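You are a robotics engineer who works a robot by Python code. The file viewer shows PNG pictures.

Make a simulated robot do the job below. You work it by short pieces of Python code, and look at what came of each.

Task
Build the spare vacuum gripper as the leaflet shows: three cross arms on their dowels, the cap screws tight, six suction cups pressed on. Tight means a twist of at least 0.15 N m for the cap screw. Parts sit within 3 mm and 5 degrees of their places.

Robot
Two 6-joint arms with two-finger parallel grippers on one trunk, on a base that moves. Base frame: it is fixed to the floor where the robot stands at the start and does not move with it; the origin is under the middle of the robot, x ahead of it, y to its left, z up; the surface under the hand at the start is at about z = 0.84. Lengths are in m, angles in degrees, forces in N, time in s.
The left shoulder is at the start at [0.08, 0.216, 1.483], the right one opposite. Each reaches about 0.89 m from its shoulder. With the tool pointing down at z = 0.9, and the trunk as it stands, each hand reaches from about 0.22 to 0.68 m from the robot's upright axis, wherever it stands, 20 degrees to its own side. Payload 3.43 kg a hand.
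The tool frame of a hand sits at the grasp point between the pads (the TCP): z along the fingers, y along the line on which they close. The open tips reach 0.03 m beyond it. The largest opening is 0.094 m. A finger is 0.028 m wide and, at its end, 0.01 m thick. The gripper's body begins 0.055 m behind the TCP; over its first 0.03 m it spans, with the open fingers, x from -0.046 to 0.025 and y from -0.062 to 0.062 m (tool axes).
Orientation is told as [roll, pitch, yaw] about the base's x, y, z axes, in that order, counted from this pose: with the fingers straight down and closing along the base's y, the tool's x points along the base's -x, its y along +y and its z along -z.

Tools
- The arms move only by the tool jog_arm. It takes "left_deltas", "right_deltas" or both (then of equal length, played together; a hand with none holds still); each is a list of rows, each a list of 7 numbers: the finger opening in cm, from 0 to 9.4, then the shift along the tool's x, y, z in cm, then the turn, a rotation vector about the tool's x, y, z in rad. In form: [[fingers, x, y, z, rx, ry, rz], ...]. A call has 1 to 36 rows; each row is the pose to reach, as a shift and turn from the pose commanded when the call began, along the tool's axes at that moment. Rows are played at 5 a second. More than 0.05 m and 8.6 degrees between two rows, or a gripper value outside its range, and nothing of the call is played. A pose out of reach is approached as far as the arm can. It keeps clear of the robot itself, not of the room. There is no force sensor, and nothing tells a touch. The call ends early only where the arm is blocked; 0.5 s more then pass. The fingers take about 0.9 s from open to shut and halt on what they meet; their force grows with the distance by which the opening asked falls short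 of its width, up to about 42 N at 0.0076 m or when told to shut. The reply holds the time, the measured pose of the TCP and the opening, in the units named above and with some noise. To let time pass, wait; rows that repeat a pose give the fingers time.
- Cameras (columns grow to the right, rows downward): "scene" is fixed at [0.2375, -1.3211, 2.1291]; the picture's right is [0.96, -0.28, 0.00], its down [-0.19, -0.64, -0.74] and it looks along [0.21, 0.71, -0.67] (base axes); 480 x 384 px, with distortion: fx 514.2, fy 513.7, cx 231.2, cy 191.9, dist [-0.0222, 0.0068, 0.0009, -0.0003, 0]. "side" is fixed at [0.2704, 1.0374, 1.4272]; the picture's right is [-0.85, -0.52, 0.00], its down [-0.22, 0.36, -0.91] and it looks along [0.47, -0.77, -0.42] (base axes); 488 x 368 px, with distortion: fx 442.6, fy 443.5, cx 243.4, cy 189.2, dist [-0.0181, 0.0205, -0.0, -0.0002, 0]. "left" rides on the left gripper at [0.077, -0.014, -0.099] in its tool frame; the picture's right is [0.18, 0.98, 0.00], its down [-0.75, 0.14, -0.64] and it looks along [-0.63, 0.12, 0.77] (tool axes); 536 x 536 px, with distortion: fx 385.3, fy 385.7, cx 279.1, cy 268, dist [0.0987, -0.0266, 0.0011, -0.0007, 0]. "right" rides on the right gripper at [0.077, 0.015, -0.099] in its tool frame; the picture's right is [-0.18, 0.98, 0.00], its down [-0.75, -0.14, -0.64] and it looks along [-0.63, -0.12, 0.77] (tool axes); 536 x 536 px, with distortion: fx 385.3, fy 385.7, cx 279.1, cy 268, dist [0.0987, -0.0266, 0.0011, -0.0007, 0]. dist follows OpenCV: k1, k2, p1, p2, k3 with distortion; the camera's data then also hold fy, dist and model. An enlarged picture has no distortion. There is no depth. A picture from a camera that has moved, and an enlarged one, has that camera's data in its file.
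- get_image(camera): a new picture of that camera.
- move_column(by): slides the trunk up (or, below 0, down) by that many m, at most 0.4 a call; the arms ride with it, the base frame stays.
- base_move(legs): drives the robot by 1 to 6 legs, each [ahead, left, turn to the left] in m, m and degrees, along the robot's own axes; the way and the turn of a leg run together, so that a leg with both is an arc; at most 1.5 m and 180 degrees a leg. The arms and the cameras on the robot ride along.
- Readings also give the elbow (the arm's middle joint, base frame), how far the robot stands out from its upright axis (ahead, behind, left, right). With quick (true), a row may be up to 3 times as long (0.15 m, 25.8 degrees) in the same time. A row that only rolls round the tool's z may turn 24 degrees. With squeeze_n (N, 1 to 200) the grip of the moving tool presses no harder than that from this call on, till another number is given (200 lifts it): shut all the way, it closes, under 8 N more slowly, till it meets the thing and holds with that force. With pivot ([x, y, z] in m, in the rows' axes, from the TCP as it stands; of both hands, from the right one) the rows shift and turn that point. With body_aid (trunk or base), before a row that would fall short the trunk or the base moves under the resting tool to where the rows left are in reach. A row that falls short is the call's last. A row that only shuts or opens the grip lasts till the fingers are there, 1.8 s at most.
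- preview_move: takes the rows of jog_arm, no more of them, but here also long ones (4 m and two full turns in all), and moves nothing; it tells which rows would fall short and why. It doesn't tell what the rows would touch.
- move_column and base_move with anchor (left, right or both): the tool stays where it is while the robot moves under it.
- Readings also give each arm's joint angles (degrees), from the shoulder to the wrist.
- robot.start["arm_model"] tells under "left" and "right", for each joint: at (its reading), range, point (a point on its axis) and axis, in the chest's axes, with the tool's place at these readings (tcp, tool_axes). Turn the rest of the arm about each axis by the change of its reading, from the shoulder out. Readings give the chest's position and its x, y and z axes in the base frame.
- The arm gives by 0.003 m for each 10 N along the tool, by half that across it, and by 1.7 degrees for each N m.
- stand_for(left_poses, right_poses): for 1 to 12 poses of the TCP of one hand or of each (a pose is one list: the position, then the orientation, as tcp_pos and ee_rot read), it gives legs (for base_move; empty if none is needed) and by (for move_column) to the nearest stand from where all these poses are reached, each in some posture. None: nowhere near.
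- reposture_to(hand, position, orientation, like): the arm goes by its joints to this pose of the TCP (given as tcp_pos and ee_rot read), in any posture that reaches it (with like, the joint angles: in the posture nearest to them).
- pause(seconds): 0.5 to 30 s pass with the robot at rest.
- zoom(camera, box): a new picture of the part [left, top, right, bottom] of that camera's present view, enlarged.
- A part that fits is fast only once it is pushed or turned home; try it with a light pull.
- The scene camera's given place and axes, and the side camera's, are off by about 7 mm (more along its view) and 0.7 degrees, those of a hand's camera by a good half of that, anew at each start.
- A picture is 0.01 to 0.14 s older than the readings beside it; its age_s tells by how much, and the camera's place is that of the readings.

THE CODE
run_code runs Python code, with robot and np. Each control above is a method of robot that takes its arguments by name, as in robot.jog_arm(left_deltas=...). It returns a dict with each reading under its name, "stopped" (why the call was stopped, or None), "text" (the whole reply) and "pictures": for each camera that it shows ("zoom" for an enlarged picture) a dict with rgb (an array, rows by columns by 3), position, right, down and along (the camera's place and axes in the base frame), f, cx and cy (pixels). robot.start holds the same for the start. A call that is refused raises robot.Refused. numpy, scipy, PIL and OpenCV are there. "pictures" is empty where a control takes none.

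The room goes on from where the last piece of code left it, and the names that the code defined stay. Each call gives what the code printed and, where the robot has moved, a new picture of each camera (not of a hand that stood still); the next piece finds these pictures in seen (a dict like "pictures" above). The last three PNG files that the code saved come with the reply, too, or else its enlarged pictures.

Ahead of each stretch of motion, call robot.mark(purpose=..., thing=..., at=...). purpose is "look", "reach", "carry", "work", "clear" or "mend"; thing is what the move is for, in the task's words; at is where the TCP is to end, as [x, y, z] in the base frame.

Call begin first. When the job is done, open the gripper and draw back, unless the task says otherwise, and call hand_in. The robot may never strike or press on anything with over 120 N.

Request:
begin()

```text
The code runs in /workdir/runs/start0.
clock: 0.0
left_tcp_pos: [0.6273, 0.1147, 1.107]
left_ee_rot: [0.0, 0.0, 0.0]
left_opening: 0.0939
left_joint angles: [-10.5, 37.7, 0.0, 76.0, 0.0, -113.7, 10.4]
left_elbow: [0.3254, 0.1685, 1.2197]
right_tcp_pos: [0.4706, -0.2955, 1.0001]
right_ee_rot: [-0.1, -0.1, 0.1]
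right_opening: 0.0939
right_joint angles: [11.6, 8.1, 0.0, 102.3, 0.1, -110.3, -11.7]
right_elbow: [0.166, -0.2337, 1.1299]
trunk travel left (down, up): [-0.814, 0.026]
robot x, y, heading: [-0.0034, -0.0027, 0.0]
stands out: [0.674, 0.332, 0.304, 0.358]
chest position: [0.0002, -0.0003, 1.4816]
chest axes: [[1.0, 0.0, -0.0003], [0.0, 1.0, 0.0], [0.0003, 0.0, 1.0]]
at 0 s; pictures: scene, right, left, side
```

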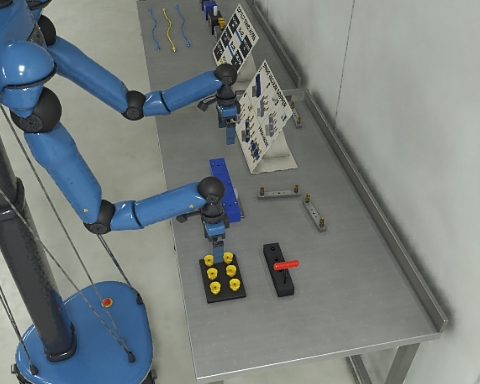

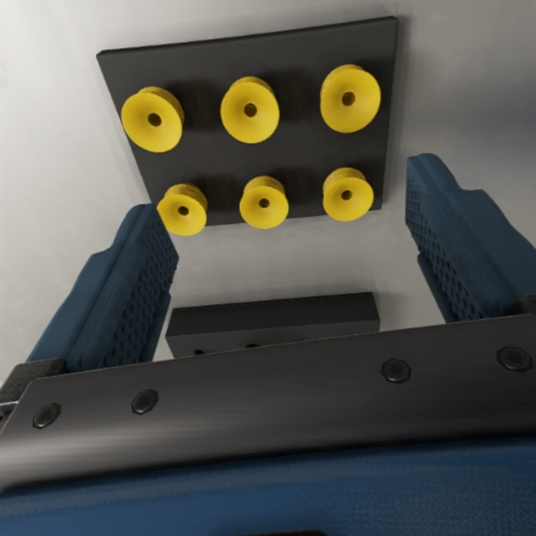

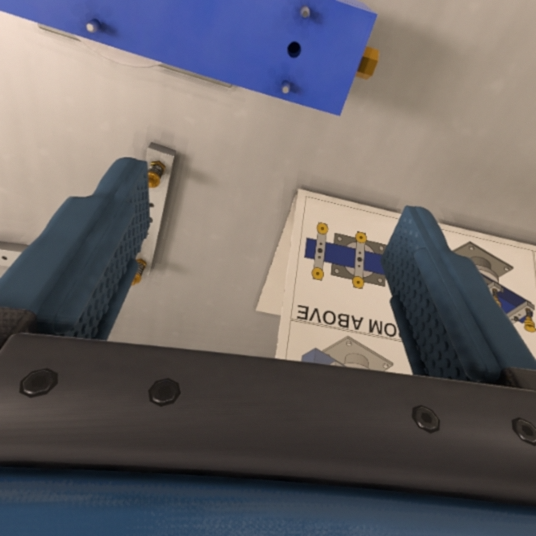

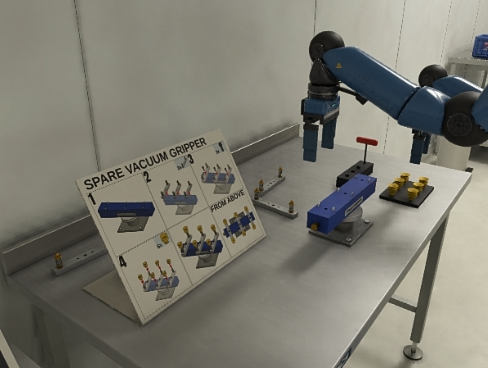

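```python
from PIL import Image
def sv(name, rgb): Image.fromarray(np.asarray(rgb).astype(np.uint8)).save(name)
def z(cam, box, name):
    r = robot.zoom(camera=cam, box=box)
    p = r['pictures']['zoom']
    sv(name, p['rgb'])
    return p
p=z('side',[70,125,270,325],'a.png'); print(p['rgb'].shape, {k:v for k,v in p.items() if k!='rgb'})
p=z('side',[240,120,440,270],'b.png')
p=z('scene',[180,140,340,310],'c.png')
print(robot.start.keys())
print(robot.start['arm_model'])
print(robot.start['text'])
```

```text
(372, 488, 3) {'position': array([0.2704, 1.0374, 1.4272]), 'right': array([-0.8528, -0.5222,  0.    ]), 'down': array([-0.2195,  0.3585, -0.9073]), 'along': array([ 0.4738, -0.7738, -0.4204]), 'f': 823.7, 'cx': 380.9, 'cy': 119.3, 'age_s': 0.093}
dict_keys(['stopped', 'text', 'clock', 'left_tcp_pos', 'left_ee_rot', 'left_opening', 'left_joint angles', 'left_elbow', 'right_tcp_pos', 'right_ee_rot', 'right_opening', 'right_joint angles', 'right_elbow', 'trunk travel left (down, up)', 'robot x, y, heading', 'stands out', 'chest position', 'chest axes', 'pictures', 'arm_model'])
{'left': {'at': [-10.47, 37.7, 0.0, 76.04, -0.01, -113.74, 10.45], 'range': [[-107.0, 107.0], [-66.0, 124.0], [0.0, 0.0], [2.0, 147.0], [-164.0, 164.0], [-115.0, 115.0], [-172.0, 172.0]], 'point': [[0.0796, 0.2157, 0.1021], [0.0796, 0.2157, 0.0002], [0.145, 0.2036, -0.0858], [0.3264, 0.1701, -0.2639], [0.4325, 0.1505, -0.2568], [0.6269, 0.1146, -0.1698], [0.6269, 0.1146, -0.2398]], 'axis': [[-0.0003, 0.0, 1.0], [-0.1817, -0.9833, 0.0], [0.0, 0.0, 0.0], [-0.1817, -0.9833, 0.0], [-0.9, 0.1663, -0.4028], [-0.1817, -0.9834, -0.0002], [-0.0002, -0.0001, 1.0]], 'slides': [False, False, False, False, False, False, False], 'tcp': [0.6269, 0.1146, -0.3748], 'tool_axes': [[-1.0, 0.0004, -0.0002], [0.0004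, 1.0, 0.0001], [0.0002, 0.0001, -1.0]]}, 'right': {'at': [11.65, 8.14, 0.0, 102.32, 0.06, -110.35, -11.68], 'range': [[-107.0, 107.0], [-66.0, 124.0], [0.0, 0.0], [2.0, 147.0], [-164.0, 164.0], [-115.0, 115.0], [-172.0, 172.0]], 'point': [[0.0796, -0.2156, 0.1021], [0.0796, -0.2156, 0.0002], [0.0947, -0.2187, -0.1074], [0.1658, -0.2333, -0.3533], [0.2718, -0.2552, -0.3524], [0.4699, -0.296, -0.2769], [0.4701, -0.296, -0.3469]], 'axis': [[0.0003, 0.0, -1.0], [-0.2019, -0.9794, 0.0], [0.0, 0.0, 0.0], [-0.2019, -0.9794, 0.0], [0.9176, -0.1891, 0.3497], [-0.2015, -0.9795, -0.0011], [0.0023, 0.0006, -1.0]], 'slides': [False, False, False, False, False, False, False], 'tcp': [0.4704, -0.2959, -0.4819], 'tool_axes': [[-1.0, -0.001, -0.0023], [-0.001, 1.0, 0.0006], [0.0023, 0.0006, -1.0]]}}
clock: 0.0
left_tcp_pos: [0.6273, 0.1147, 1.107]
left_ee_rot: [0.0, 0.0, 0.0]
left_opening: 0.0939
left_joint angles: [-10.5, 37.7, 0.0, 76.0, 0.0, -113.7, 10.4]
left_elbow: [0.3254, 0.1685, 1.2197]
right_tcp_pos: [0.4706, -0.2955, 1.0001]
right_ee_rot: [-0.1, -0.1, 0.1]
right_opening: 0.0939
right_joint angles: [11.6, 8.1, 0.0, 102.3, 0.1, -110.3, -11.7]
right_elbow: [0.166, -0.2337, 1.1299]
trunk travel left (down, up): [-0.814, 0.026]
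robot x, y, heading: [-0.0034, -0.0027, 0.0]
stands out: [0.674, 0.332, 0.304, 0.358]
chest position: [0.0002, -0.0003, 1.4816]
chest axes: [[1.0, 0.0, -0.0003], [0.0, 1.0, 0.0], [0.0003, 0.0, 1.0]]
at 0 s; pictures: a.png, b.png, c.png
```

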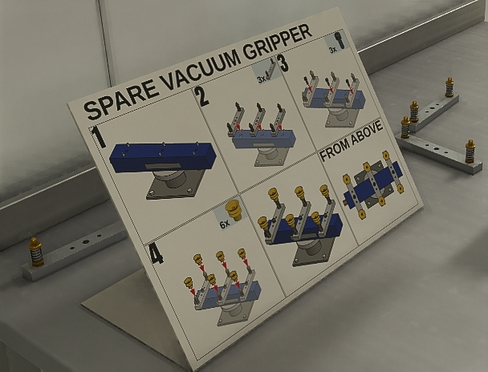

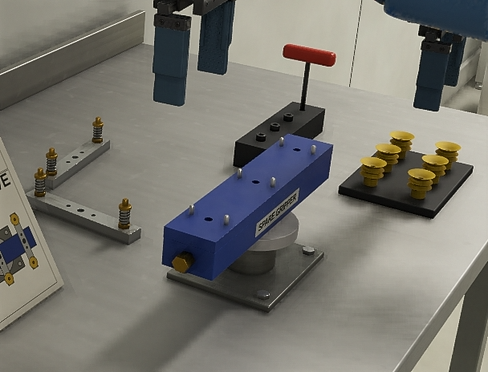

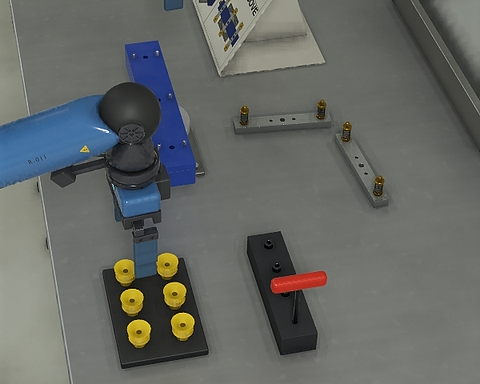

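```python
p=z('side',[135,145,215,225],'a.png')
p=z('side',[180,140,265,235],'b.png')
p=z('side',[175,195,270,280],'c.png')
```

```text
at 0 s; pictures: a.png, b.png, c.png
```

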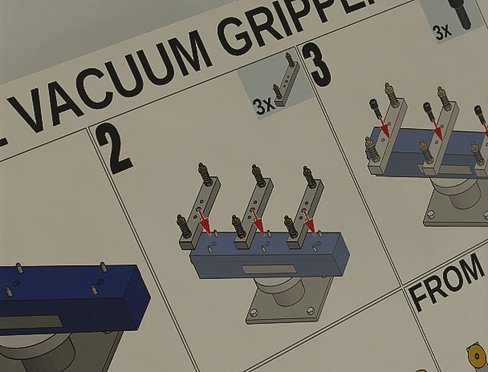

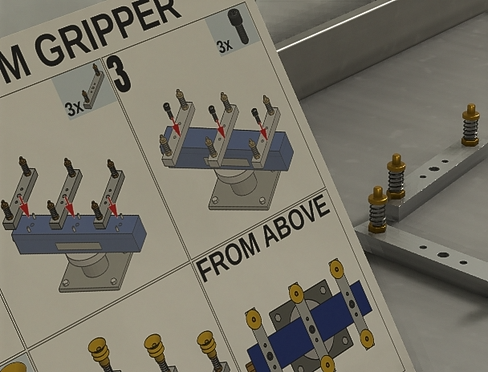

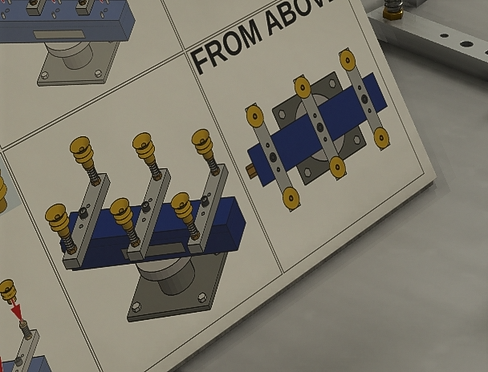

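```python
p=z('side',[110,225,200,315],'a.png')
p=z('side',[30,220,130,300],'b.png')
p=z('scene',[200,40,330,180],'c.png')
```

```text
at 0 s; pictures: a.png, b.png, c.png
```

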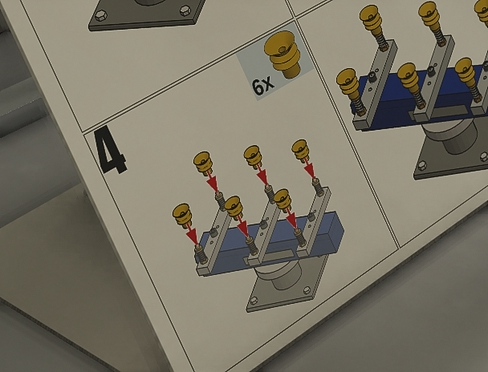

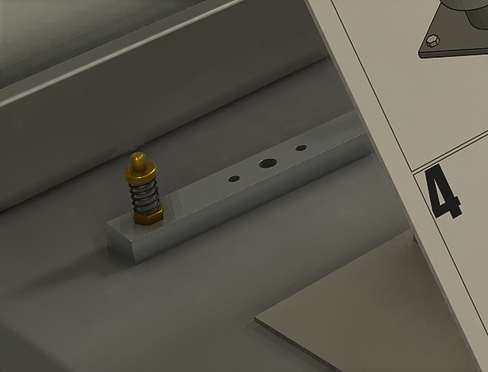

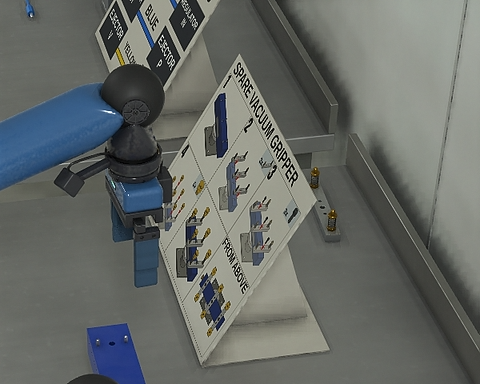

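```python
p=z('side',[298,168,388,253],'a.png')
p=z('side',[328,128,408,198],'b.png')
p=z('side',[240,160,320,225],'c.png')
```

```text
at 0 s; pictures: a.png, b.png, c.png
```

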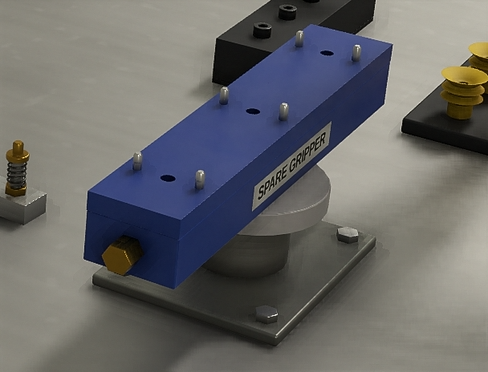

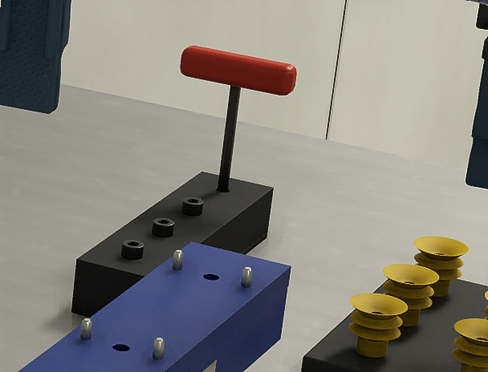

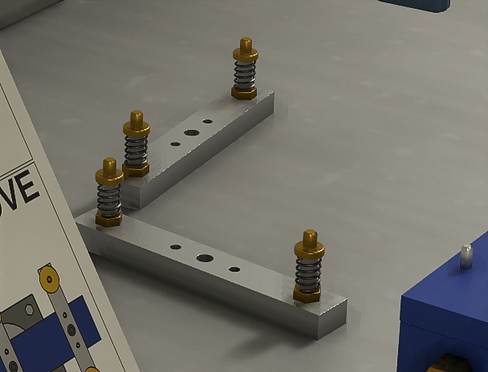

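```python
S={}
def z(cam, box, name, key=None):
    r = robot.zoom(camera=cam, box=box)
    p = r['pictures']['zoom']
    sv(name, p['rgb'])
    if key: S[key]=p
    return p
p=z('scene',[250,175,330,239],'a.png','sc_arms')
p=z('scene',[255,238,335,302],'b.png','sc_block')
p=z('scene',[185,243,265,307],'c.png','sc_cups')
for k in ['left','right']:
    print({a:b for a,b in robot.start['pictures'][k].items() if a!='rgb'})
```

```text
{'position': array([0.5507, 0.0998, 1.2072]), 'right': array([-1.839e-01,  9.830e-01,  1.000e-04]), 'down': array([0.754 , 0.141 , 0.6415]), 'along': array([ 0.6306,  0.118 , -0.7672]), 'f': 385.3, 'cx': 279.1, 'cy': 268.0, 'fy': 385.7, 'dist': array([ 0.0987, -0.0266,  0.0011, -0.0007,  0.    ]), 'model': 'radial', 'age_s': 0.107}
{'position': array([ 0.3918, -0.2815,  1.0989]), 'right': array([1.847e-01, 9.828e-01, 5.000e-04]), 'down': array([ 0.7522, -0.1418,  0.6435]), 'along': array([ 0.6325, -0.1184, -0.7655]), 'f': 385.3, 'cx': 279.1, 'cy': 268.0, 'fy': 385.7, 'dist': array([ 0.0987, -0.0266,  0.0011, -0.0007,  0.    ]), 'model': 'radial', 'age_s': 0.099}
at 0 s; pictures: a.png, b.png, c.png
```

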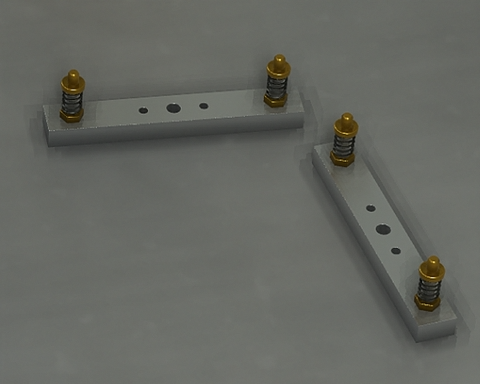

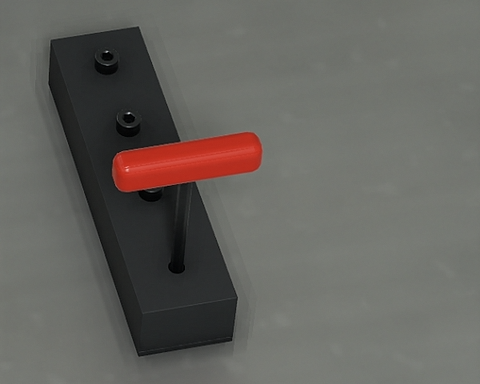

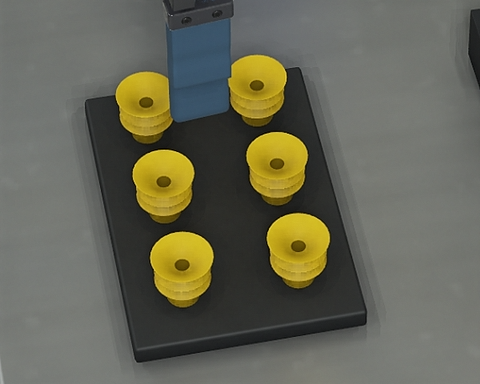

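```python
p=z('scene',[185,150,275,228],'a.png','sc_body')
p=z('scene',[258,80,338,144],'b.png','sc_arm3')
p=z('left',[0,0,400,400],'c.png','l0')
```

```text
at 0 s; pictures: a.png, b.png, c.png
```

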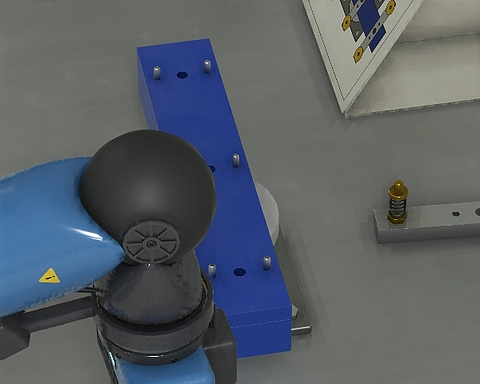

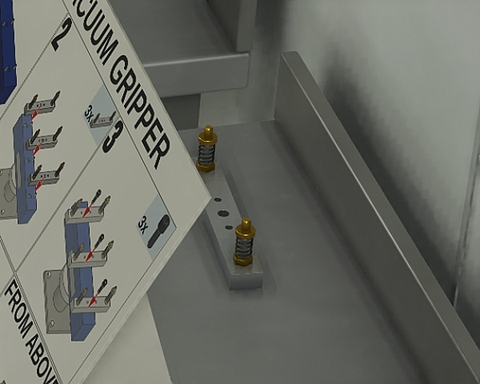

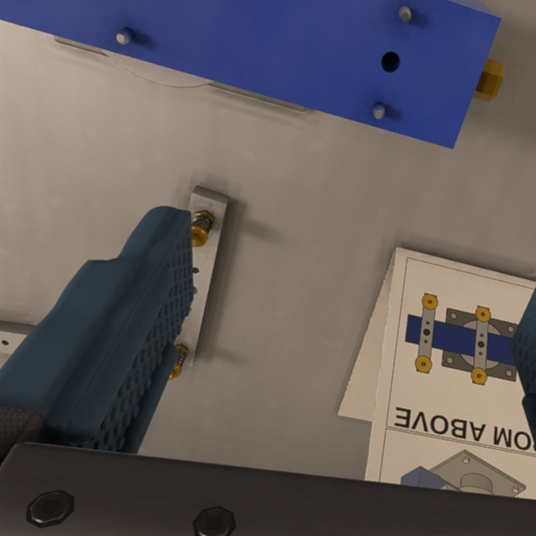

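```python
import cv2
from scipy.spatial.transform import Rotation as Rot
def zq(cam, box, key):
    S[key]=robot.zoom(camera=cam, box=box)['pictures']['zoom']; return S[key]
zq('side',[298,168,388,253],'sd_body'); zq('side',[328,128,408,198],'sd_block'); zq('side',[240,160,320,225],'sd_arms'); zq('side',[30,220,130,300],'sd_arm3')
def Rm(p): return np.array([p['right'],p['down'],p['along']]).T
def ray(p,uv):
    u,v=uv
    if 'dist' in p and p['dist'] is not None and np.any(p['dist']):
        K=np.array([[p['f'],0,p['cx']],[0,p.get('fy',p['f']),p['cy']],[0,0,1]])
        x,y=cv2.undistortPoints(np.array([[[u,v]]],float),K,np.array(p['dist'],float))[0,0]
    else:
        x,y=(u-p['cx'])/p['f'],(v-p['cy'])/p.get('fy',p['f'])
    d=Rm(p)@np.array([x,y,1.]); return np.array(p['position']),d/np.linalg.norm(d)
def proj(p,X):
    X=np.atleast_2d(X); c=(X-p['position'])@Rm(p)
    x,y=c[:,0]/c[:,2],c[:,1]/c[:,2]
    if 'dist' in p and p['dist'] is not None and np.any(p['dist']):
        k1,k2,p1,p2,k3=p['dist']; r2=x*x+y*y; s=1+k1*r2+k2*r2*r2+k3*r2**3
        x,y=x*s+2*p1*x*y+p2*(r2+2*x*x), y*s+p1*(r2+2*y*y)+2*p2*x*y
    return np.stack([p['cx']+p['f']*x,p['cy']+p.get('fy',p['f'])*y],1)
def tri(obs):
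    A=np.zeros((3,3));b=np.zeros(3);rs=[]
    for p,uv in obs:
        o,d=ray(p,uv);M=np.eye(3)-np.outer(d,d);A+=M;b+=M@o;rs.append((o,M))
    X=np.linalg.solve(A,b); return X,[round(float(np.linalg.norm(M@(X-o))),4) for o,M in rs]
def onz(p,uv,zz):
    o,d=ray(p,uv); return o+d*(zz-o[2])/d[2]
np.set_printoptions(precision=4,suppress=True,linewidth=160)
T={
'holeL':[('sc_body',(182,74)),('sd_body',(167.5,178))],
'holeR':[('sc_body',(239.5,271.5)),('sd_body',(326.5,53))],
'dowL_far_top':[('sc_body',(207,62)),('sd_body',(137,154))],
'dowL_near_top':[('sc_body',(156.5,68)),('sd_body',(200,171))],
'dowM_far_top':[('sc_body',(235.5,156)),('sd_body',(223,88))],
'dowR_far_top':[('sc_body',(267,258.5)),('sd_body',(299,31))],
'dowR_near_top':[('sc_body',(212,266)),('sd_body',(357,46))],
'A_hole':[('sc_arms',(173.5,108)),('sd_arms',(204.5,258))],
'A_tipnear':[('sc_arms',(73,72)),('sd_arms',(310,232))],
'A_tipfar':[('sc_arms',(279,57)),('sd_arms',(110,160))],
'B_hole':[('sc_arms',(383,229.5)),('sd_arms',(191.5,132.5))],
'B_tipL':[('sc_arms',(347,115)),('sd_arms',(137,112))],
'B_tipR':[('sc_arms',(434,258)),('sd_arms',(246,39))],
'C_hole':[('sc_arm3',(223,213)),('sd_arm3',(267.5,163))],
'C_tipL':[('sc_arm3',(208,127)),('sd_arm3',(138,154))],
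'scr1':[('sc_block',(107,56)),('sd_block',(132.5,243.5))],
'scr2':[('sc_block',(128.5,117)),('sd_block',(163,222))],
'keyhole':[('sc_block',(176.5,267)),('sd_block',(223,189))],
'key_endfar':[('sc_block',(259,150)),('sd_block',(184,61))],
'key_endnear':[('sc_block',(116,172)),('sd_block',(294,80))],
}
P0={}
for k,v in T.items():
    X,e=tri([(S[a],b) for a,b in v]); P0[k]=X; print(k,X,e)
pl=S['l0']
print(onz(pl,(390.5,61.5),P0['holeL'][2]))
```

```text
holeL [0.6059 0.1138 0.9322] [0.0058, 0.0058]
holeR [ 0.5862 -0.1048  0.9311] [0.0064, 0.0064]
dowL_far_top [0.6253 0.1117 0.941 ] [0.0055, 0.0055]
dowL_near_top [0.5869 0.1149 0.9418] [0.0054, 0.0054]
dowM_far_top [0.6156 0.0021 0.941 ] [0.0054, 0.0054]
dowR_far_top [ 0.6057 -0.1076  0.9409] [0.0058, 0.0058]
dowR_near_top [ 0.5671 -0.1037  0.9406] [0.0062, 0.0062]
A_hole [ 0.8087 -0.0008  0.8393] [0.006, 0.006]
A_tipnear [0.7449 0.0109 0.8755] [0.0059, 0.0059]
A_tipfar [ 0.8717 -0.0124  0.8753] [0.006, 0.006]
B_hole [ 0.8906 -0.1386  0.8389] [0.0065, 0.0065]
B_tipL [ 0.8907 -0.0744  0.8756] [0.0063, 0.0063]
B_tipR [ 0.8903 -0.2023  0.875 ] [0.0071, 0.0071]
C_hole [1.0659 0.4715 0.8392] [0.003, 0.003]
C_tipL [1.076  0.5344 0.8758] [0.0023, 0.0023]
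scr1 [ 0.6827 -0.2748  0.8685] [0.0068, 0.0068]
scr2 [ 0.6787 -0.3191  0.8682] [0.007, 0.007]
keyhole [ 0.67   -0.4149  0.86  ] [0.0072, 0.0072]
key_endfar [ 0.7066 -0.4174  0.9419] [0.0079, 0.0079]
key_endnear [ 0.633  -0.411   0.9434] [0.0076, 0.0076]
[0.6014 0.1188 0.9322]
at 0 s; pictures: 021_zoom.png, 022_zoom.png, 023_zoom.png
```

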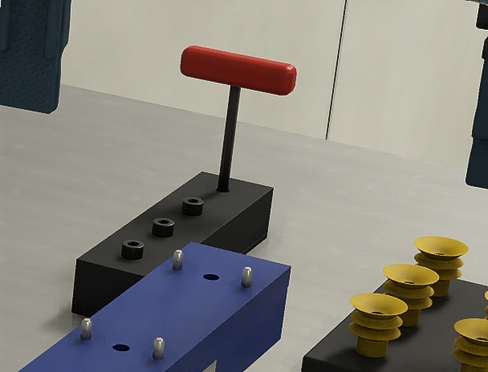

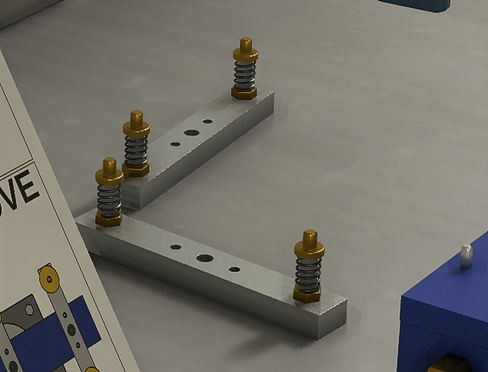

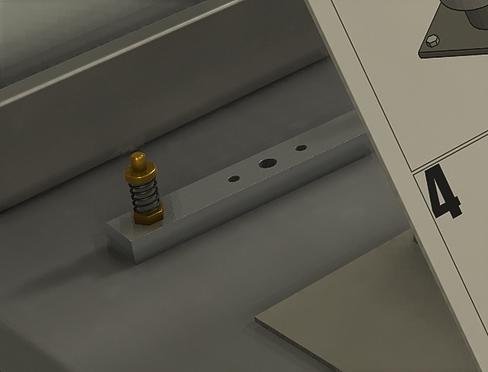

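```python
p=z('side',[280,100,360,170],'a.png','sd_lf')
p=z('side',[385,110,465,180],'b.png','sd_rf')
p=z('scene',[190,90,270,154],'c.png','sc_lf')
sc=robot.start['pictures']['scene']; sd=robot.start['pictures']['side']
for uv in [(197,378),(175,240),(143,60),(447,335),(303,95)]:
    print(uv,onz(sc,uv,0.83))
for uv in [(472,172),(340,360),(5,282),(303,135)]:
    print(uv,onz(sd,uv,0.83))
```

```text
(197, 378) [ 0.3462 -0.6269  0.83  ]
(175, 240) [ 0.3933 -0.1128  0.83  ]
(143, 60) [0.4961 1.2143 0.83  ]
(447, 335) [ 1.0723 -0.7039  0.83  ]
(303, 95) [1.1771 0.6426 0.83  ]
(472, 172) [ 0.3328 -0.6041  0.83  ]
(340, 360) [0.4272 0.4566 0.83  ]
(5, 282) [1.1391 0.6305 0.83  ]
(303, 135) [ 1.0148 -0.6763  0.83  ]
at 0 s; pictures: a.png, b.png, c.png
```

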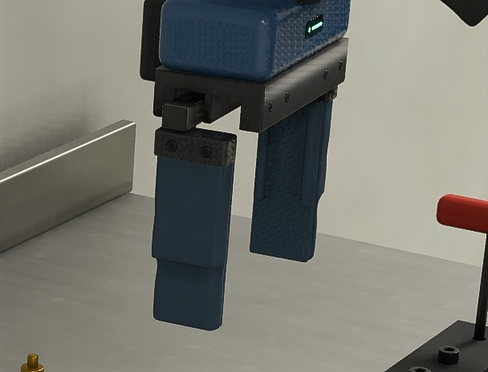

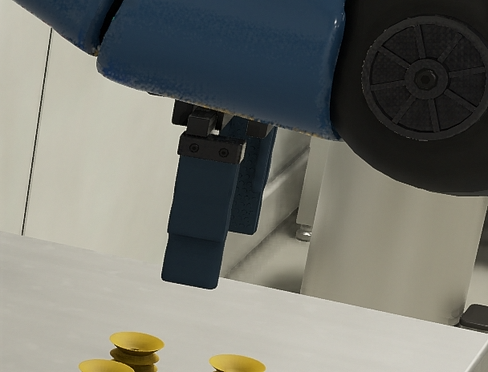

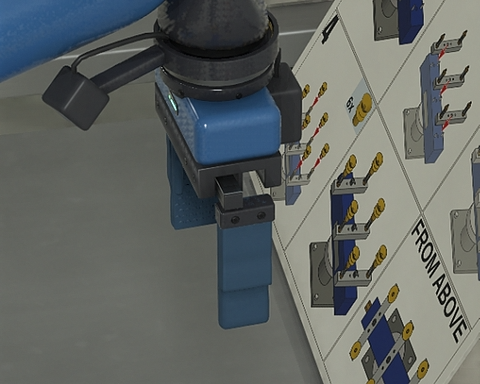

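```python
R0=np.diag([-1.,1,-1])
def Rtool(rpy): return Rot.from_euler('xyz',rpy,degrees=True).as_matrix()@R0
def pose(r,h): return np.array(r[h+'_tcp_pos'],float),Rtool(r[h+'_ee_rot'])
st=robot.start
for h,keys in [('left',['sd_lf','sc_lf']),('right',['sd_rf','sc_cups'])]:
    t,R=pose(st,h)
    for k in keys:
        for y in (-0.057,-0.047,0.047,0.057):
            print(h,k,y,proj(S[k],[t+R@np.array([x,y,0.03]) for x in (-0.014,0,0.014)]).round(1).tolist())
from PIL import ImageDraw
def crops(items,name,half=30,sc=8,cols=4,gain=1.0,gam=1.0):
    n=len(items); rows=(n+cols-1)//cols; W=2*half*sc
    im=Image.new('RGB',(W*min(cols,n),W*rows))
    for i,(p,uv) in enumerate(items):
        u,v=uv; rgb=np.asarray(p['rgb']).astype(np.float32)
        M=np.array([[sc,0,W/2-sc*u],[0,sc,W/2-sc*v]],float)
        c=cv2.warpAffine(rgb,M,(W,W),flags=cv2.INTER_CUBIC)
        c=np.clip(255*(np.clip(c*gain,0,255)/255)**gam,0,255).astype(np.uint8)
        ci=Image.fromarray(c); d=ImageDraw.Draw(ci)
        d.line([(W/2-6,W/2),(W/2+6,W/2)],fill=(255,0,0)); d.line([(W/2,W/2-6),(W/2,W/2+6)],fill=(255,0,0))
        d.text((3,3),f'{i}: {u:.1f},{v:.1f}',fill=(0,255,0)); d.rectangle([0,0,W-1,W-1],outline=(255,255,255))
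        im.paste(ci,((i%cols)*W,(i//cols)*W))
    im.save(name)
crops([(S['sd_lf'],(187,325)),(S['sd_lf'],(281,257)),(S['sd_rf'],(189,285)),(S['sc_lf'],(244,325)),(S['sc_cups'],(200,118)),(S['sc_lf'],(195,226))],'a.png',half=45,sc=4,cols=3,gam=0.7)
```

```text
left sd_lf -0.057 [[261.2, 224.1], [290.0, 229.3], [319.1, 234.5]]
left sd_lf -0.047 [[252.8, 230.1], [281.8, 235.4], [311.1, 240.7]]
left sd_lf 0.047 [[167.6, 291.7], [198.1, 297.7], [229.0, 303.9]]
left sd_lf 0.057 [[157.8, 298.8], [188.5, 304.9], [219.6, 311.2]]
left sc_lf -0.057 [[241.9, 307.6], [218.5, 311.7], [195.1, 315.8]]
left sc_lf -0.047 [[237.0, 297.8], [213.7, 301.8], [190.4, 305.9]]
left sc_lf 0.047 [[193.1, 208.9], [170.6, 212.7], [148.0, 216.5]]
left sc_lf 0.057 [[188.6, 199.9], [166.1, 203.6], [143.7, 207.3]]
right sd_rf -0.057 [[208.9, 196.8], [234.0, 201.0], [259.4, 205.3]]
right sd_rf -0.047 [[205.2, 201.7], [230.4, 206.0], [255.9, 210.3]]
right sd_rf 0.047 [[168.4, 251.1], [194.9, 255.9], [221.6, 260.7]]
right sd_rf 0.057 [[164.2, 256.7], [190.8, 261.5], [217.7, 266.4]]
right sc_cups -0.057 [[201.7, 93.0], [174.3, 99.2], [146.8, 105.4]]
right sc_cups -0.047 [[196.3, 78.2], [169.1, 84.4], [141.6, 90.6]]
right sc_cups 0.047 [[148.0, -54.0], [121.8, -48.3], [95.4, -42.7]]
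right sc_cups 0.057 [[143.1, -67.4], [117.0, -61.8], [90.8, -56.2]]
at 0 s; pictures: a.png
```

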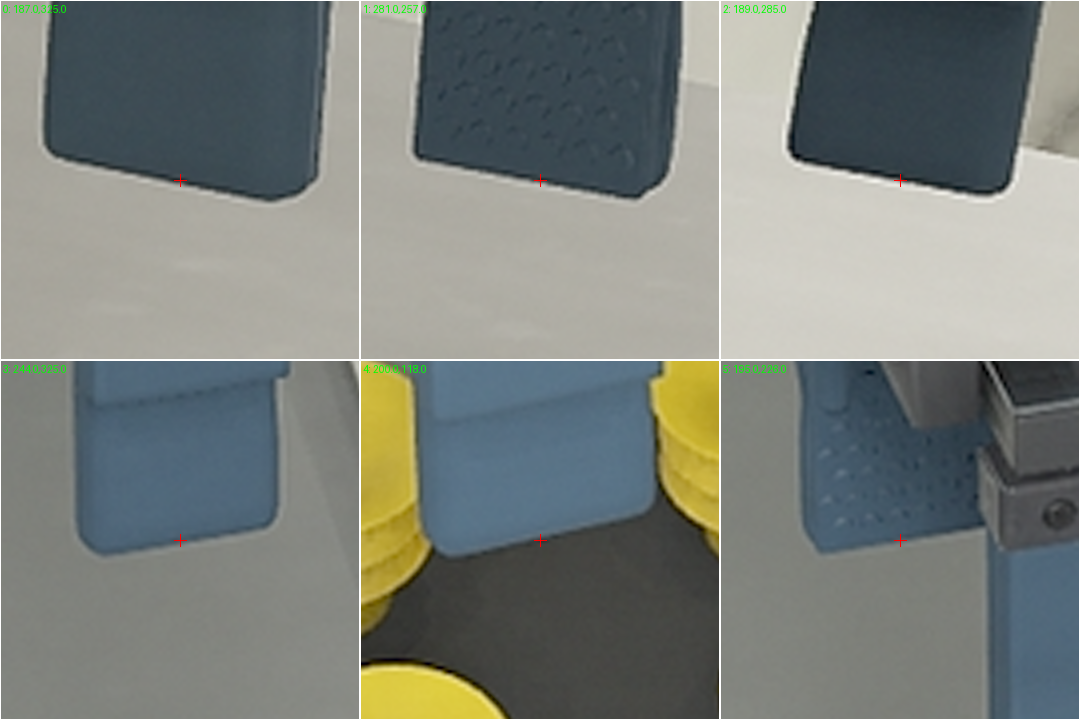

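```python
for i in range(4):
    r=robot.get_image(camera='right')
    print([k for k in r.keys()])
    p=r['pictures']['right']; print(p['position'],p['right'],p['along'],p['age_s'])
print(r['text'])
try:
    r=robot.preview_move(left_deltas=[[5,-10,0,0,0,0,0]]); print(r['text'])
except Exception as e: print(e)
r=robot.stand_for(left_poses=[[1.066,0.47,0.87,0,0,90]]); print(r)
r=robot.stand_for(left_poses=[[0.81,0.0,0.87,0,0,0],[0.6,0.11,0.96,0,0,0]],right_poses=[[0.89,-0.14,0.87,0,0,90],[0.45,-0.35,0.87,0,0,0]]); print(r)
print([m for m in dir(robot) if not m.startswith('_')])
```

```text
['stopped', 'text', 'taken', 'pictures']
[ 0.3918 -0.2815  1.0989] [0.1847 0.9828 0.0005] [ 0.6325 -0.1184 -0.7655] 0.099
['stopped', 'text', 'taken', 'pictures']
[ 0.3918 -0.2815  1.0989] [0.1847 0.9828 0.0005] [ 0.6325 -0.1184 -0.7655] 0.099
['stopped', 'text', 'taken', 'pictures']
[ 0.3918 -0.2815  1.0989] [0.1847 0.9828 0.0005] [ 0.6325 -0.1184 -0.7655] 0.099
['stopped', 'text', 'taken', 'pictures']
[ 0.3918 -0.2815  1.0989] [0.1847 0.9828 0.0005] [ 0.6325 -0.1184 -0.7655] 0.099
taken
every row is in reach
{'stopped': None, 'text': 'legs: None\nby: None', 'legs': None, 'by': None, 'pictures': {}}
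{'stopped': None, 'text': 'legs: None\nby: None', 'legs': None, 'by': None, 'pictures': {}}
['Refused', 'start']
at 0 s; pictures: scene, side
```

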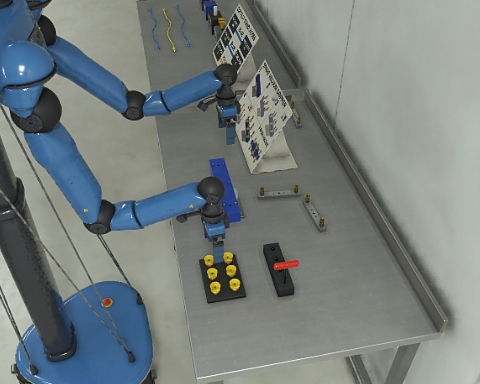

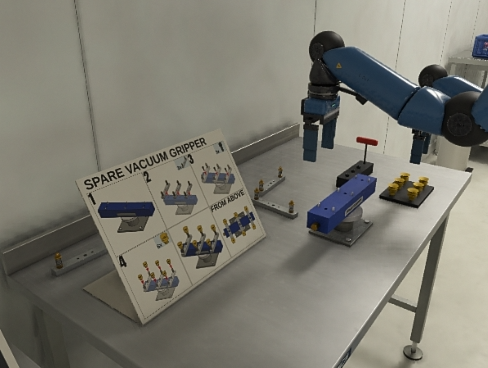

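```python
from scipy.optimize import least_squares
AM=robot.start['arm_model']
def fk(h,q,full=False):
    m=AM[h]; R=np.eye(3); t=np.zeros(3); pts=[]
    for i in range(7):
        a=np.array(m['axis'][i]); p=np.array(m['point'][i]); pts.append(R@p+t)
        if np.linalg.norm(a)<0.5: continue
        Ri=Rot.from_rotvec(a/np.linalg.norm(a)*np.radians(q[i]-m['at'][i])).as_matrix()
        t=R@(p-Ri@p)+t; R=R@Ri
    P=R@np.array(m['tcp'])+t; RR=R@np.array(m['tool_axes']).T
    return (P,RR,pts) if full else (P,RR)
def ik(h,P,R,chest,yaw=0,q0=None):
    Rc=Rot.from_euler('z',yaw,degrees=True).as_matrix()
    Pl=Rc.T@(np.array(P)-chest); Rl=Rc.T@R
    m=AM[h]; idx=[0,1,3,4,5,6]; lo=np.array(m['range'])[idx,0]; hi=np.array(m['range'])[idx,1]
    q0=np.array(m['at'] if q0 is None else q0,float)
    def f(x):
        q=np.zeros(7); q[idx]=x; p,r=fk(h,q)
        return np.r_[(p-Pl)*10,Rot.from_matrix(r@Rl.T).as_rotvec()]
    s=least_squares(f,np.clip(q0[idx],lo+.01,hi-.01),bounds=(lo,hi)); q=np.zeros(7); q[idx]=s.x
    return q,np.linalg.norm(s.fun[:3])/10,np.degrees(np.linalg.norm(s.fun[3:]))
# reach with tool down, as function of the chest height
for cz in [1.507,1.48,1.43,1.38,1.33,1.28,1.23]:
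  for zz in [0.87,0.97,1.05]:
    ok=[x for x in np.arange(0.3,0.8,0.02) if (lambda r:r[1]<0.001 and r[2]<0.3)(ik('left',[x,0.216,zz],R0,np.array([0,0,cz])))]
    print(cz,zz,(round(min(ok),2),round(max(ok),2)) if ok else None,end=' | ')
  print()
for ps in [[0.81,0.0,0.87,0,0,0],[0.89,-0.14,0.87,0,0,90],[0.89,-0.14,0.87,0,0,-90],[1.066,0.47,0.87,0,0,-90],[1.066,0.47,0.87,0,0,0],[1.0,0.47,0.87,0,0,0],[0.95,0.47,0.87,0,0,0],[1.066,0.47,0.87,0,-30,0]]:
    print(ps,robot.stand_for(left_poses=[ps])['text'].replace('\n',' '),'|',robot.stand_for(right_poses=[ps])['text'].replace('\n',' '))
```

```text
1.507 0.87 (np.float64(0.3), np.float64(0.6)) | 1.507 0.97 (np.float64(0.3), np.float64(0.66)) | 1.507 1.05 (np.float64(0.3), np.float64(0.7)) | 
1.48 0.87 (np.float64(0.3), np.float64(0.62)) | 1.48 0.97 (np.float64(0.3), np.float64(0.68)) | 1.48 1.05 (np.float64(0.56), np.float64(0.72)) | 
1.43 0.87 (np.float64(0.3), np.float64(0.66)) | 1.43 0.97 (np.float64(0.3), np.float64(0.7)) | 1.43 1.05 (np.float64(0.62), np.float64(0.74)) | 
1.38 0.87 (np.float64(0.3), np.float64(0.68)) | 1.38 0.97 (np.float64(0.58), np.float64(0.72)) | 1.38 1.05 (np.float64(0.68), np.float64(0.74)) | 
1.33 0.87 (np.float64(0.3), np.float64(0.7)) | 1.33 0.97 (np.float64(0.66), np.float64(0.74)) | 1.33 1.05 (np.float64(0.72), np.float64(0.76)) | 
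1.28 0.87 (np.float64(0.58), np.float64(0.72)) | 1.28 0.97 (np.float64(0.7), np.float64(0.74)) | 1.28 1.05 (np.float64(0.74), np.float64(0.76)) | 
1.23 0.87 (np.float64(0.66), np.float64(0.74)) | 1.23 0.97 (np.float64(0.72), np.float64(0.76)) | 1.23 1.05 (np.float64(0.74), np.float64(0.76)) | 
[0.81, 0.0, 0.87, 0, 0, 0] legs: [[0.225, -0.15, 0.0]] by: -0.2 | legs: [[0.225, 0.15, 0.0]] by: -0.2
[0.89, -0.14, 0.87, 0, 0, 90] legs: [[0.225, -0.15, 0.0], [0.0, 0.0, -30.0]] by: -0.2 | legs: [[0.225, 0.075, 0.0], [0.0, 0.0, 30.0]] by: -0.2
[0.89, -0.14, 0.87, 0, 0, -90] legs: [[0.225, -0.15, 0.0], [0.0, 0.0, -30.0]] by: -0.2 | legs: [[0.225, 0.075, 0.0], [0.0, 0.0, 30.0]] by: -0.2
[1.066, 0.47, 0.87, 0, 0, -90] legs: None by: None | legs: None by: None
[1.066, 0.47, 0.87, 0, 0, 0] legs: None by: None | legs: None by: None
[1.0, 0.47, 0.87, 0, 0, 0] legs: [[0.225, 0.225, 0.0], [0.0, 0.0, -30.0]] by: -0.3 | legs: [[0.225, 0.375, 0.0], [0.0, 0.0, 60.0]] by: -0.2
[0.95, 0.47, 0.87, 0, 0, 0] legs: [[0.225, 0.375, 0.0], [0.0, 0.0, -60.0]] by: -0.2 | legs: [[0.225, 0.375, 0.0], [0.0, 0.0, 60.0]] by: -0.2
[1.066, 0.47, 0.87, 0, -30, 0] legs: [[0.225, 0.3, 0.0], [0.0, 0.0, -30.0]] by: -0.4 | legs: [[0.225, 0.375, 0.0], [0.0, 0.0, 60.0]] by: -0.3
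at 0 s; pictures: scene, side
```

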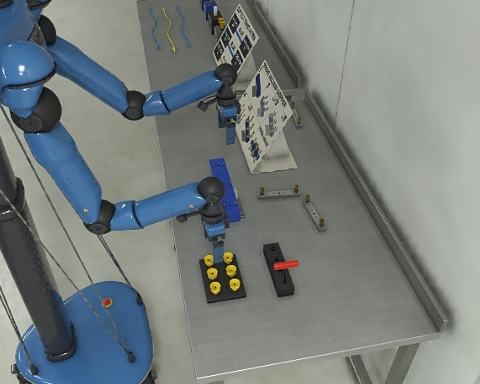

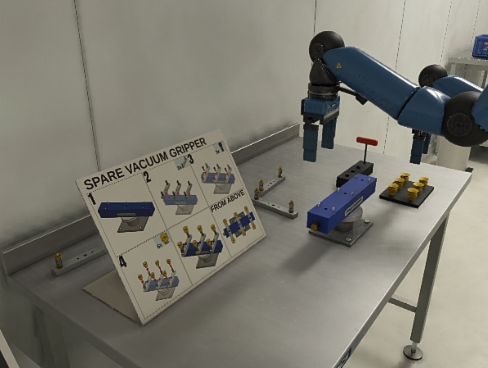

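```python
p=z('scene',[0,0,240,192],'a.png','sc_top')
p=z('scene',[0,160,280,384],'b.png','sc_base')
p=z('side',[0,100,350,368],'c.png','sd_left')
```

```text
at 0 s; pictures: a.png, b.png, c.png
```

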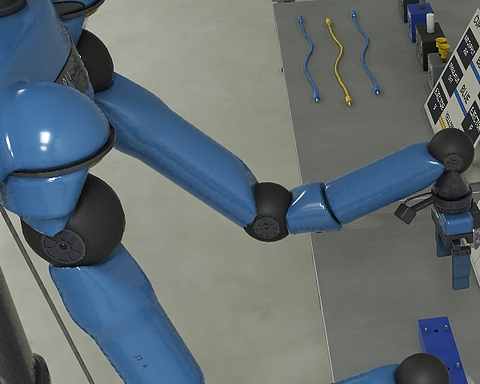

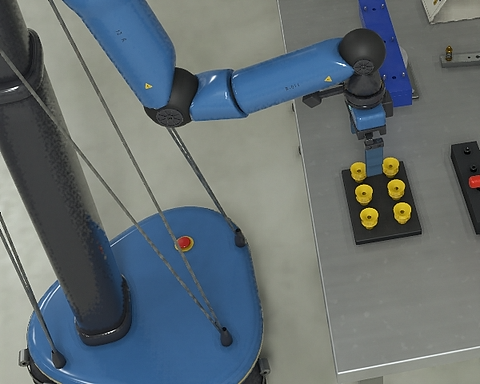

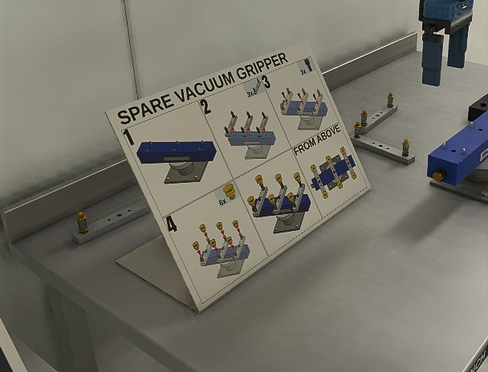

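```python
p=z('right',[100,0,400,300],'a.png','r0')
p=z('left',[240,0,400,160],'b.png','l0b')
p=z('side',[370,150,450,215],'c.png','sd_cups')
```

```text
at 0 s; pictures: a.png, b.png, c.png
```

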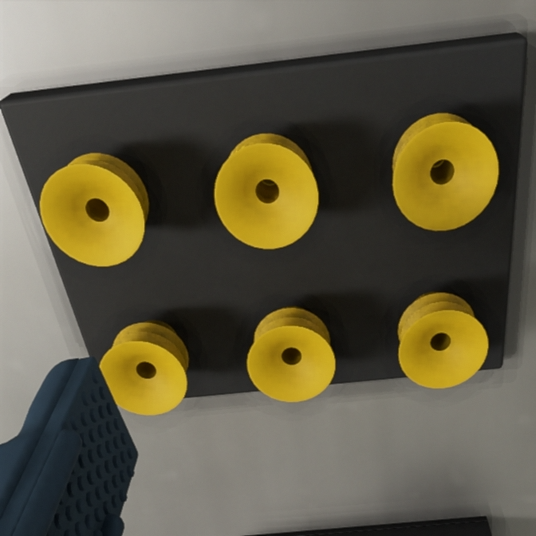

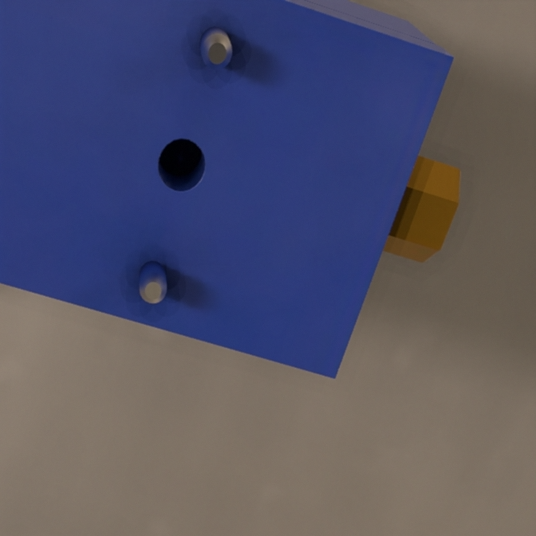

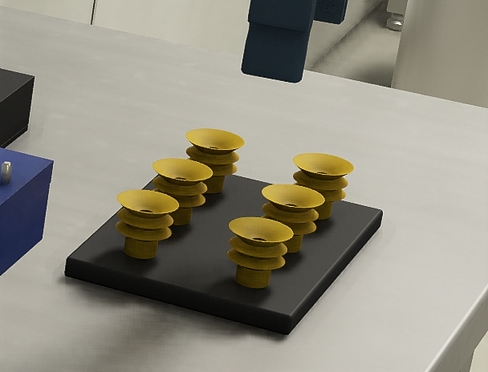

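```python
CAMS=['scene','side','left','right']
CORR={c:np.zeros(6) for c in CAMS}
for k in S: S[k]['cam']={'sc':'scene','sd':'side'}.get(k[:2],'left' if k[0]=='l' else 'right')
def z(cam, box, name=None, key=None):
    p = robot.zoom(camera=cam, box=[int(round(b)) for b in box])['pictures']['zoom']; p['cam']=cam
    if name: sv(name, p['rgb'])
    if key: S[key]=p
    return p
def cc(p,corr=None,extra=None):
    c=(corr or CORR)[p['cam']]
    if extra is None: extra=p.get('extra')
    if extra is not None: c=c+extra
    R=Rm(p); u,_,vt=np.linalg.svd(R); R=u@vt
    R2=R@Rot.from_rotvec(c[3:]).as_matrix()
    q=dict(p); q['position']=np.array(p['position'])+R@c[:3]; q['right'],q['down'],q['along']=R2.T
    return q
OBS=[]  # (picture key, point name, uv, sigma px)
KNOWN={} # name -> (xyz, sigma xyz)
for k,v in T.items():
    for a,b in v: OBS.append((a,k,b,3.0 if k.startswith('key_end') else 1.2))
tl,Rl=pose(st,'left'); tr,Rr=pose(st,'right')
def addknown(n,X,s): KNOWN[n]=(np.array(X),np.array(s)*np.ones(3))
addknown('f1',tl+Rl@[0,0.056,0.03],0.0007); OBS.append(('sd_lf','f1',(185.5,325),1.5))
addknown('f2',tl+Rl@[0,-0.047,0.03],0.0007); OBS.append(('sd_lf','f2',(278.5,256.5),1.5))
addknown('f3',tr+Rr@[0,0.056,0.03],0.0007); OBS.append(('sd_rf','f3',(188.5,284.5),1.5))
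addknown('f4',tl+Rl@[0,-0.056,0.03],0.0007); OBS.append(('sc_lf','f4',(245,325.5),1.5))
addknown('f5',tr+Rr@[0,-0.056,0.03],0.0007); OBS.append(('sc_cups','f5',(202,116.5),1.5))
OBS+=[('l0b','holeL',(181.5,164.5),1),('l0b','dowL_near_top',(217.5,53),1),('l0b','dowL_far_top',(152,291.5),1),('l0','dowM_far_top',(122,38),1),
('l0b','cornLfar',(335,378),1),('l0b','cornLnear',(453,57),1),('sd_body','cornLfar',(87,191),1),('sd_body','cornLnear',(181,221),1),('sc_body','cornLfar',(209,38.5),1),('sc_body','cornLnear',(137,47),1),
('sd_body','cornRnear',(392,43),1),('sd_body','cornRfar',(310,23),1.5),('sc_body','cornRfar',(289,305),2),('l0','A_tipnear',(197,239),2)]
cupnames=['cupNR','cupNM','cupNL','cupFR','cupFM','cupFL']
for n,a,b,c in zip(cupnames,[(97.5,209.5),(267,191),(441.5,171.5),(146,370),(291.5,355.5),(440,341.5)],[(181.5,265),(163.5,181.5),(146,102),(298,246),(276.5,163.5),(256,85.5)],[(322,172),(291.5,204),(260,238.5),(214,147),(181,177.5),(147,210)]):
    OBS+=[('r0',n,a,1),('sc_cups',n,b,1),('sd_cups',n,c,2)]
PTS={}
def BA(verbose=True,posegroups=True):
    names=sorted({o[1] for o in OBS})
    for n in names:
        if n not in PTS:
            if n in KNOWN: PTS[n]=KNOWN[n][0].copy()
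            else:
                ob=[(cc(S[k]),uv) for k,m,uv,s in OBS if m==n]
                if len(ob)>1: PTS[n]=tri(ob)[0]
    names=[n for n in names if n in PTS]; ni={n:i for i,n in enumerate(names)}
    keys=sorted({o[0] for o in OBS})
    grp={k:(S[k]['cam'],)+tuple(np.round(S[k]['position'],4)) for k in keys if S[k]['cam'] in('left','right')}
    gl=sorted(set(grp.values())); gi={g:i for i,g in enumerate(gl)}
    byk={k:[o for o in OBS if o[0]==k and o[1] in ni] for k in keys}
    sg=np.array([[.006,.006,.009,.012,.012,.012]]*2+[[.003,.003,.004,.007,.007,.007]]*2)
    se=np.array([.0004]*3+[.001]*3)
    def un(x): return {c:x[6*i:6*i+6] for i,c in enumerate(CAMS)},x[24:24+6*len(gl)].reshape(-1,6),x[24+6*len(gl):].reshape(-1,3)
    def f(x,det=False):
        co,ex,X=un(x); r=[x[:24]/sg.ravel(),(ex/se).ravel()]; D=[]
        for k in keys:
            if not byk[k]: continue
            p=cc(S[k],co,ex[gi[grp[k]]] if k in grp else np.zeros(6))
            e=proj(p,X[[ni[o[1]] for o in byk[k]]])-np.array([o[2] for o in byk[k]])
            r.append((e/np.array([o[3] for o in byk[k]])[:,None]).ravel())
            if det: D+=[(k,o[1],ee.round(1),np.linalg.norm(ee)/o[3]) for o,ee in zip(byk[k],e)]
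        for n,(Y,s) in KNOWN.items():
            if n in ni: r.append((X[ni[n]]-Y)/s)
        for fn in CONS: r.append(np.atleast_1d(fn(lambda n:X[ni[n]])))
        return D if det else np.concatenate(r)
    x0=np.r_[np.concatenate([CORR[c] for c in CAMS]),np.zeros(6*len(gl)),np.concatenate([PTS[n] for n in names])]
    s=least_squares(f,x0,loss='soft_l1',f_scale=2.0,x_scale=1e-3,max_nfev=40)
    co,ex,X=un(s.x)
    for c in CAMS: CORR[c]=co[c].copy()
    for k in grp: S[k]['extra']=ex[gi[grp[k]]].copy()
    for n in names: PTS[n]=X[ni[n]].copy()
    cov=np.linalg.pinv(s.jac.T@s.jac); sd_=np.sqrt(np.diag(cov)); SD.clear(); SD.update({n:v for n,v in zip(names,un(sd_)[2])})
    if verbose:
        print('cost',round(s.cost,1),'n',len(s.fun)-len(x0))
        for i,c in enumerate(CAMS): print(c,(CORR[c][:3]*1000).round(1),np.degrees(CORR[c][3:]).round(2),'sd',(sd_[6*i:6*i+3]*1000).round(1),np.degrees(sd_[6*i+3:6*i+6]).round(2))
        for d in f(s.x,True):
            if d[3]>2: print('  res',d[:3])
SD={}
CONS=[lambda P:(P('holeL')[2]-P('holeR')[2])/2e-4, lambda P:(P('A_hole')[2]-P('B_hole')[2])/2e-4, lambda P:(P('A_hole')[2]-P('C_hole')[2])/2e-4,
      lambda P:np.array([P(n)[2]-P('cupNM')[2] for n in cupnames if n!='cupNM'])/2e-4,
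      lambda P:np.array([P(n)[2]-P('holeL')[2] for n in ['cornLfar','cornLnear','cornRnear','cornRfar']])/3e-4]
BA()
def show(ns=None):
    for n in (ns or PTS): print(n,PTS[n],(SD[n]*1000).round(1))
show()
```

```text
Traceback (most recent call last):
  File "code14", line 65, in BA
    s=least_squares(f,x0,loss='soft_l1',f_scale=2.0,x_scale=1e-3,max_nfev=40)
  File "code14", line 62, in f
    for fn in CONS: r.append(np.atleast_1d(fn(lambda n:X[ni[n]])))
                                           ~~^^^^^^^^^^^^^^^^^^^
  File "code14", line 79, in <lambda>
    lambda P:np.array([P(n)[2]-P('holeL')[2] for n in ['cornLfar','cornLnear','cornRnear','cornRfar']])/3e-4]
                       ~^^^
  File "code14", line 62, in <lambda>
    for fn in CONS: r.append(np.atleast_1d(fn(lambda n:X[ni[n]])))
                                                         ~~^^^
KeyError: 'cornRnear'
at 0 s; pictures: none, as the robot has not moved
```

```python
CONS[-1]=lambda P:np.array([P(n)[2]-P('holeL')[2] for n in ['cornLfar','cornLnear','cornRfar']])/3e-4
BA()
def show(ns=None):
    for n in (ns or PTS): print(n,PTS[n],(SD[n]*1000).round(1))
show()
```

```text
cost 8.7 n 76
scene [-1.7  0.6  8.6] [ 0.32 -0.44  0.13] sd [4.6 3.1 4.9] [0.1  0.16 0.16]
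side [ 2.6 -1.1 -2.7] [ 0.37 -0.06 -0.38] sd [2.5 2.9 4.5] [0.17 0.15 0.14]
left [ 3.  -1.5 -2. ] [-0.05 -0.01 -0.05] sd [1.9 1.7 1.6] [0.32 0.31 0.27]
right [ 0.5  0.7 -4. ] [ 0.03 -0.06  0.24] sd [1.7 1.6 1.5] [0.34 0.33 0.26]
A_hole [0.7974 0.0075 0.8528] [1.1 1.6 1.3]
A_tipfar [ 0.86   -0.0034  0.8883] [1.2 1.7 1.3]
A_tipnear [0.7342 0.0194 0.8887] [0.9 1.4 1. ]
B_hole [ 0.879  -0.1295  0.8528] [1.3 1.7 1.3]
B_tipL [ 0.8791 -0.0653  0.8886] [1.3 1.7 1.4]
B_tipR [ 0.8792 -0.1931  0.8884] [1.3 1.7 1.5]
C_hole [1.0484 0.4789 0.8528] [2.  2.9 1.3]
C_tipL [1.0581 0.5415 0.8889] [2.1 3.  1.6]
cornLfar [0.628  0.1583 0.9444] [0.8 1.2 0.7]
cornLnear [0.572  0.1629 0.9444] [0.8 1.2 0.7]
cornRfar [ 0.602  -0.1395  0.9445] [1.1 1.8 0.7]
cupFL [ 0.5235 -0.2605  0.876 ] [0.8 1.1 0.9]
cupFM [ 0.519 -0.315  0.876] [0.9 1.1 0.9]
cupFR [ 0.5145 -0.37    0.876 ] [0.9 1.2 0.9]
cupNL [ 0.464  -0.2553  0.876 ] [0.8 1.1 0.9]
cupNM [ 0.4594 -0.3099  0.876 ] [0.9 1.1 0.9]
cupNR [ 0.4547 -0.3647  0.876 ] [0.9 1.2 0.9]
dowL_far_top [0.6163 0.1189 0.9536] [0.8 1.1 0.9]
dowL_near_top [0.5777 0.1222 0.9545] [0.8 1.1 0.9]
dowM_far_top [0.6068 0.0088 0.9538] [0.8 1.2 0.9]
dowR_far_top [ 0.5974 -0.1007  0.9539] [0.8 1.3 0.9]
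dowR_near_top [ 0.5591 -0.0973  0.9538] [0.8 1.3 0.9]
f1 [0.6273 0.1707 1.077 ] [0.6 0.7 0.6]
f2 [0.6273 0.0677 1.077 ] [0.6 0.7 0.6]
f3 [ 0.4704 -0.2396  0.97  ] [0.6 0.7 0.6]
f4 [0.6275 0.0586 1.077 ] [0.6 0.7 0.7]
f5 [ 0.4709 -0.3516  0.9701] [0.6 0.7 0.7]
holeL [0.5967 0.1205 0.9444] [0.7 1.1 0.7]
holeR [ 0.578  -0.0983  0.9444] [0.8 1.3 0.7]
key_endfar [ 0.6985 -0.4096  0.9561] [1.6 2.3 2. ]
key_endnear [ 0.6255 -0.4041  0.9578] [1.5 2.2 1.9]
keyhole [ 0.6617 -0.4073  0.8753] [1.2 1.5 1.3]
scr1 [ 0.6739 -0.2673  0.8829] [1.  1.4 1.1]
scr2 [ 0.6701 -0.3116  0.8829] [1.  1.4 1.2]
at 0 s; pictures: none, as the robot has not moved
```

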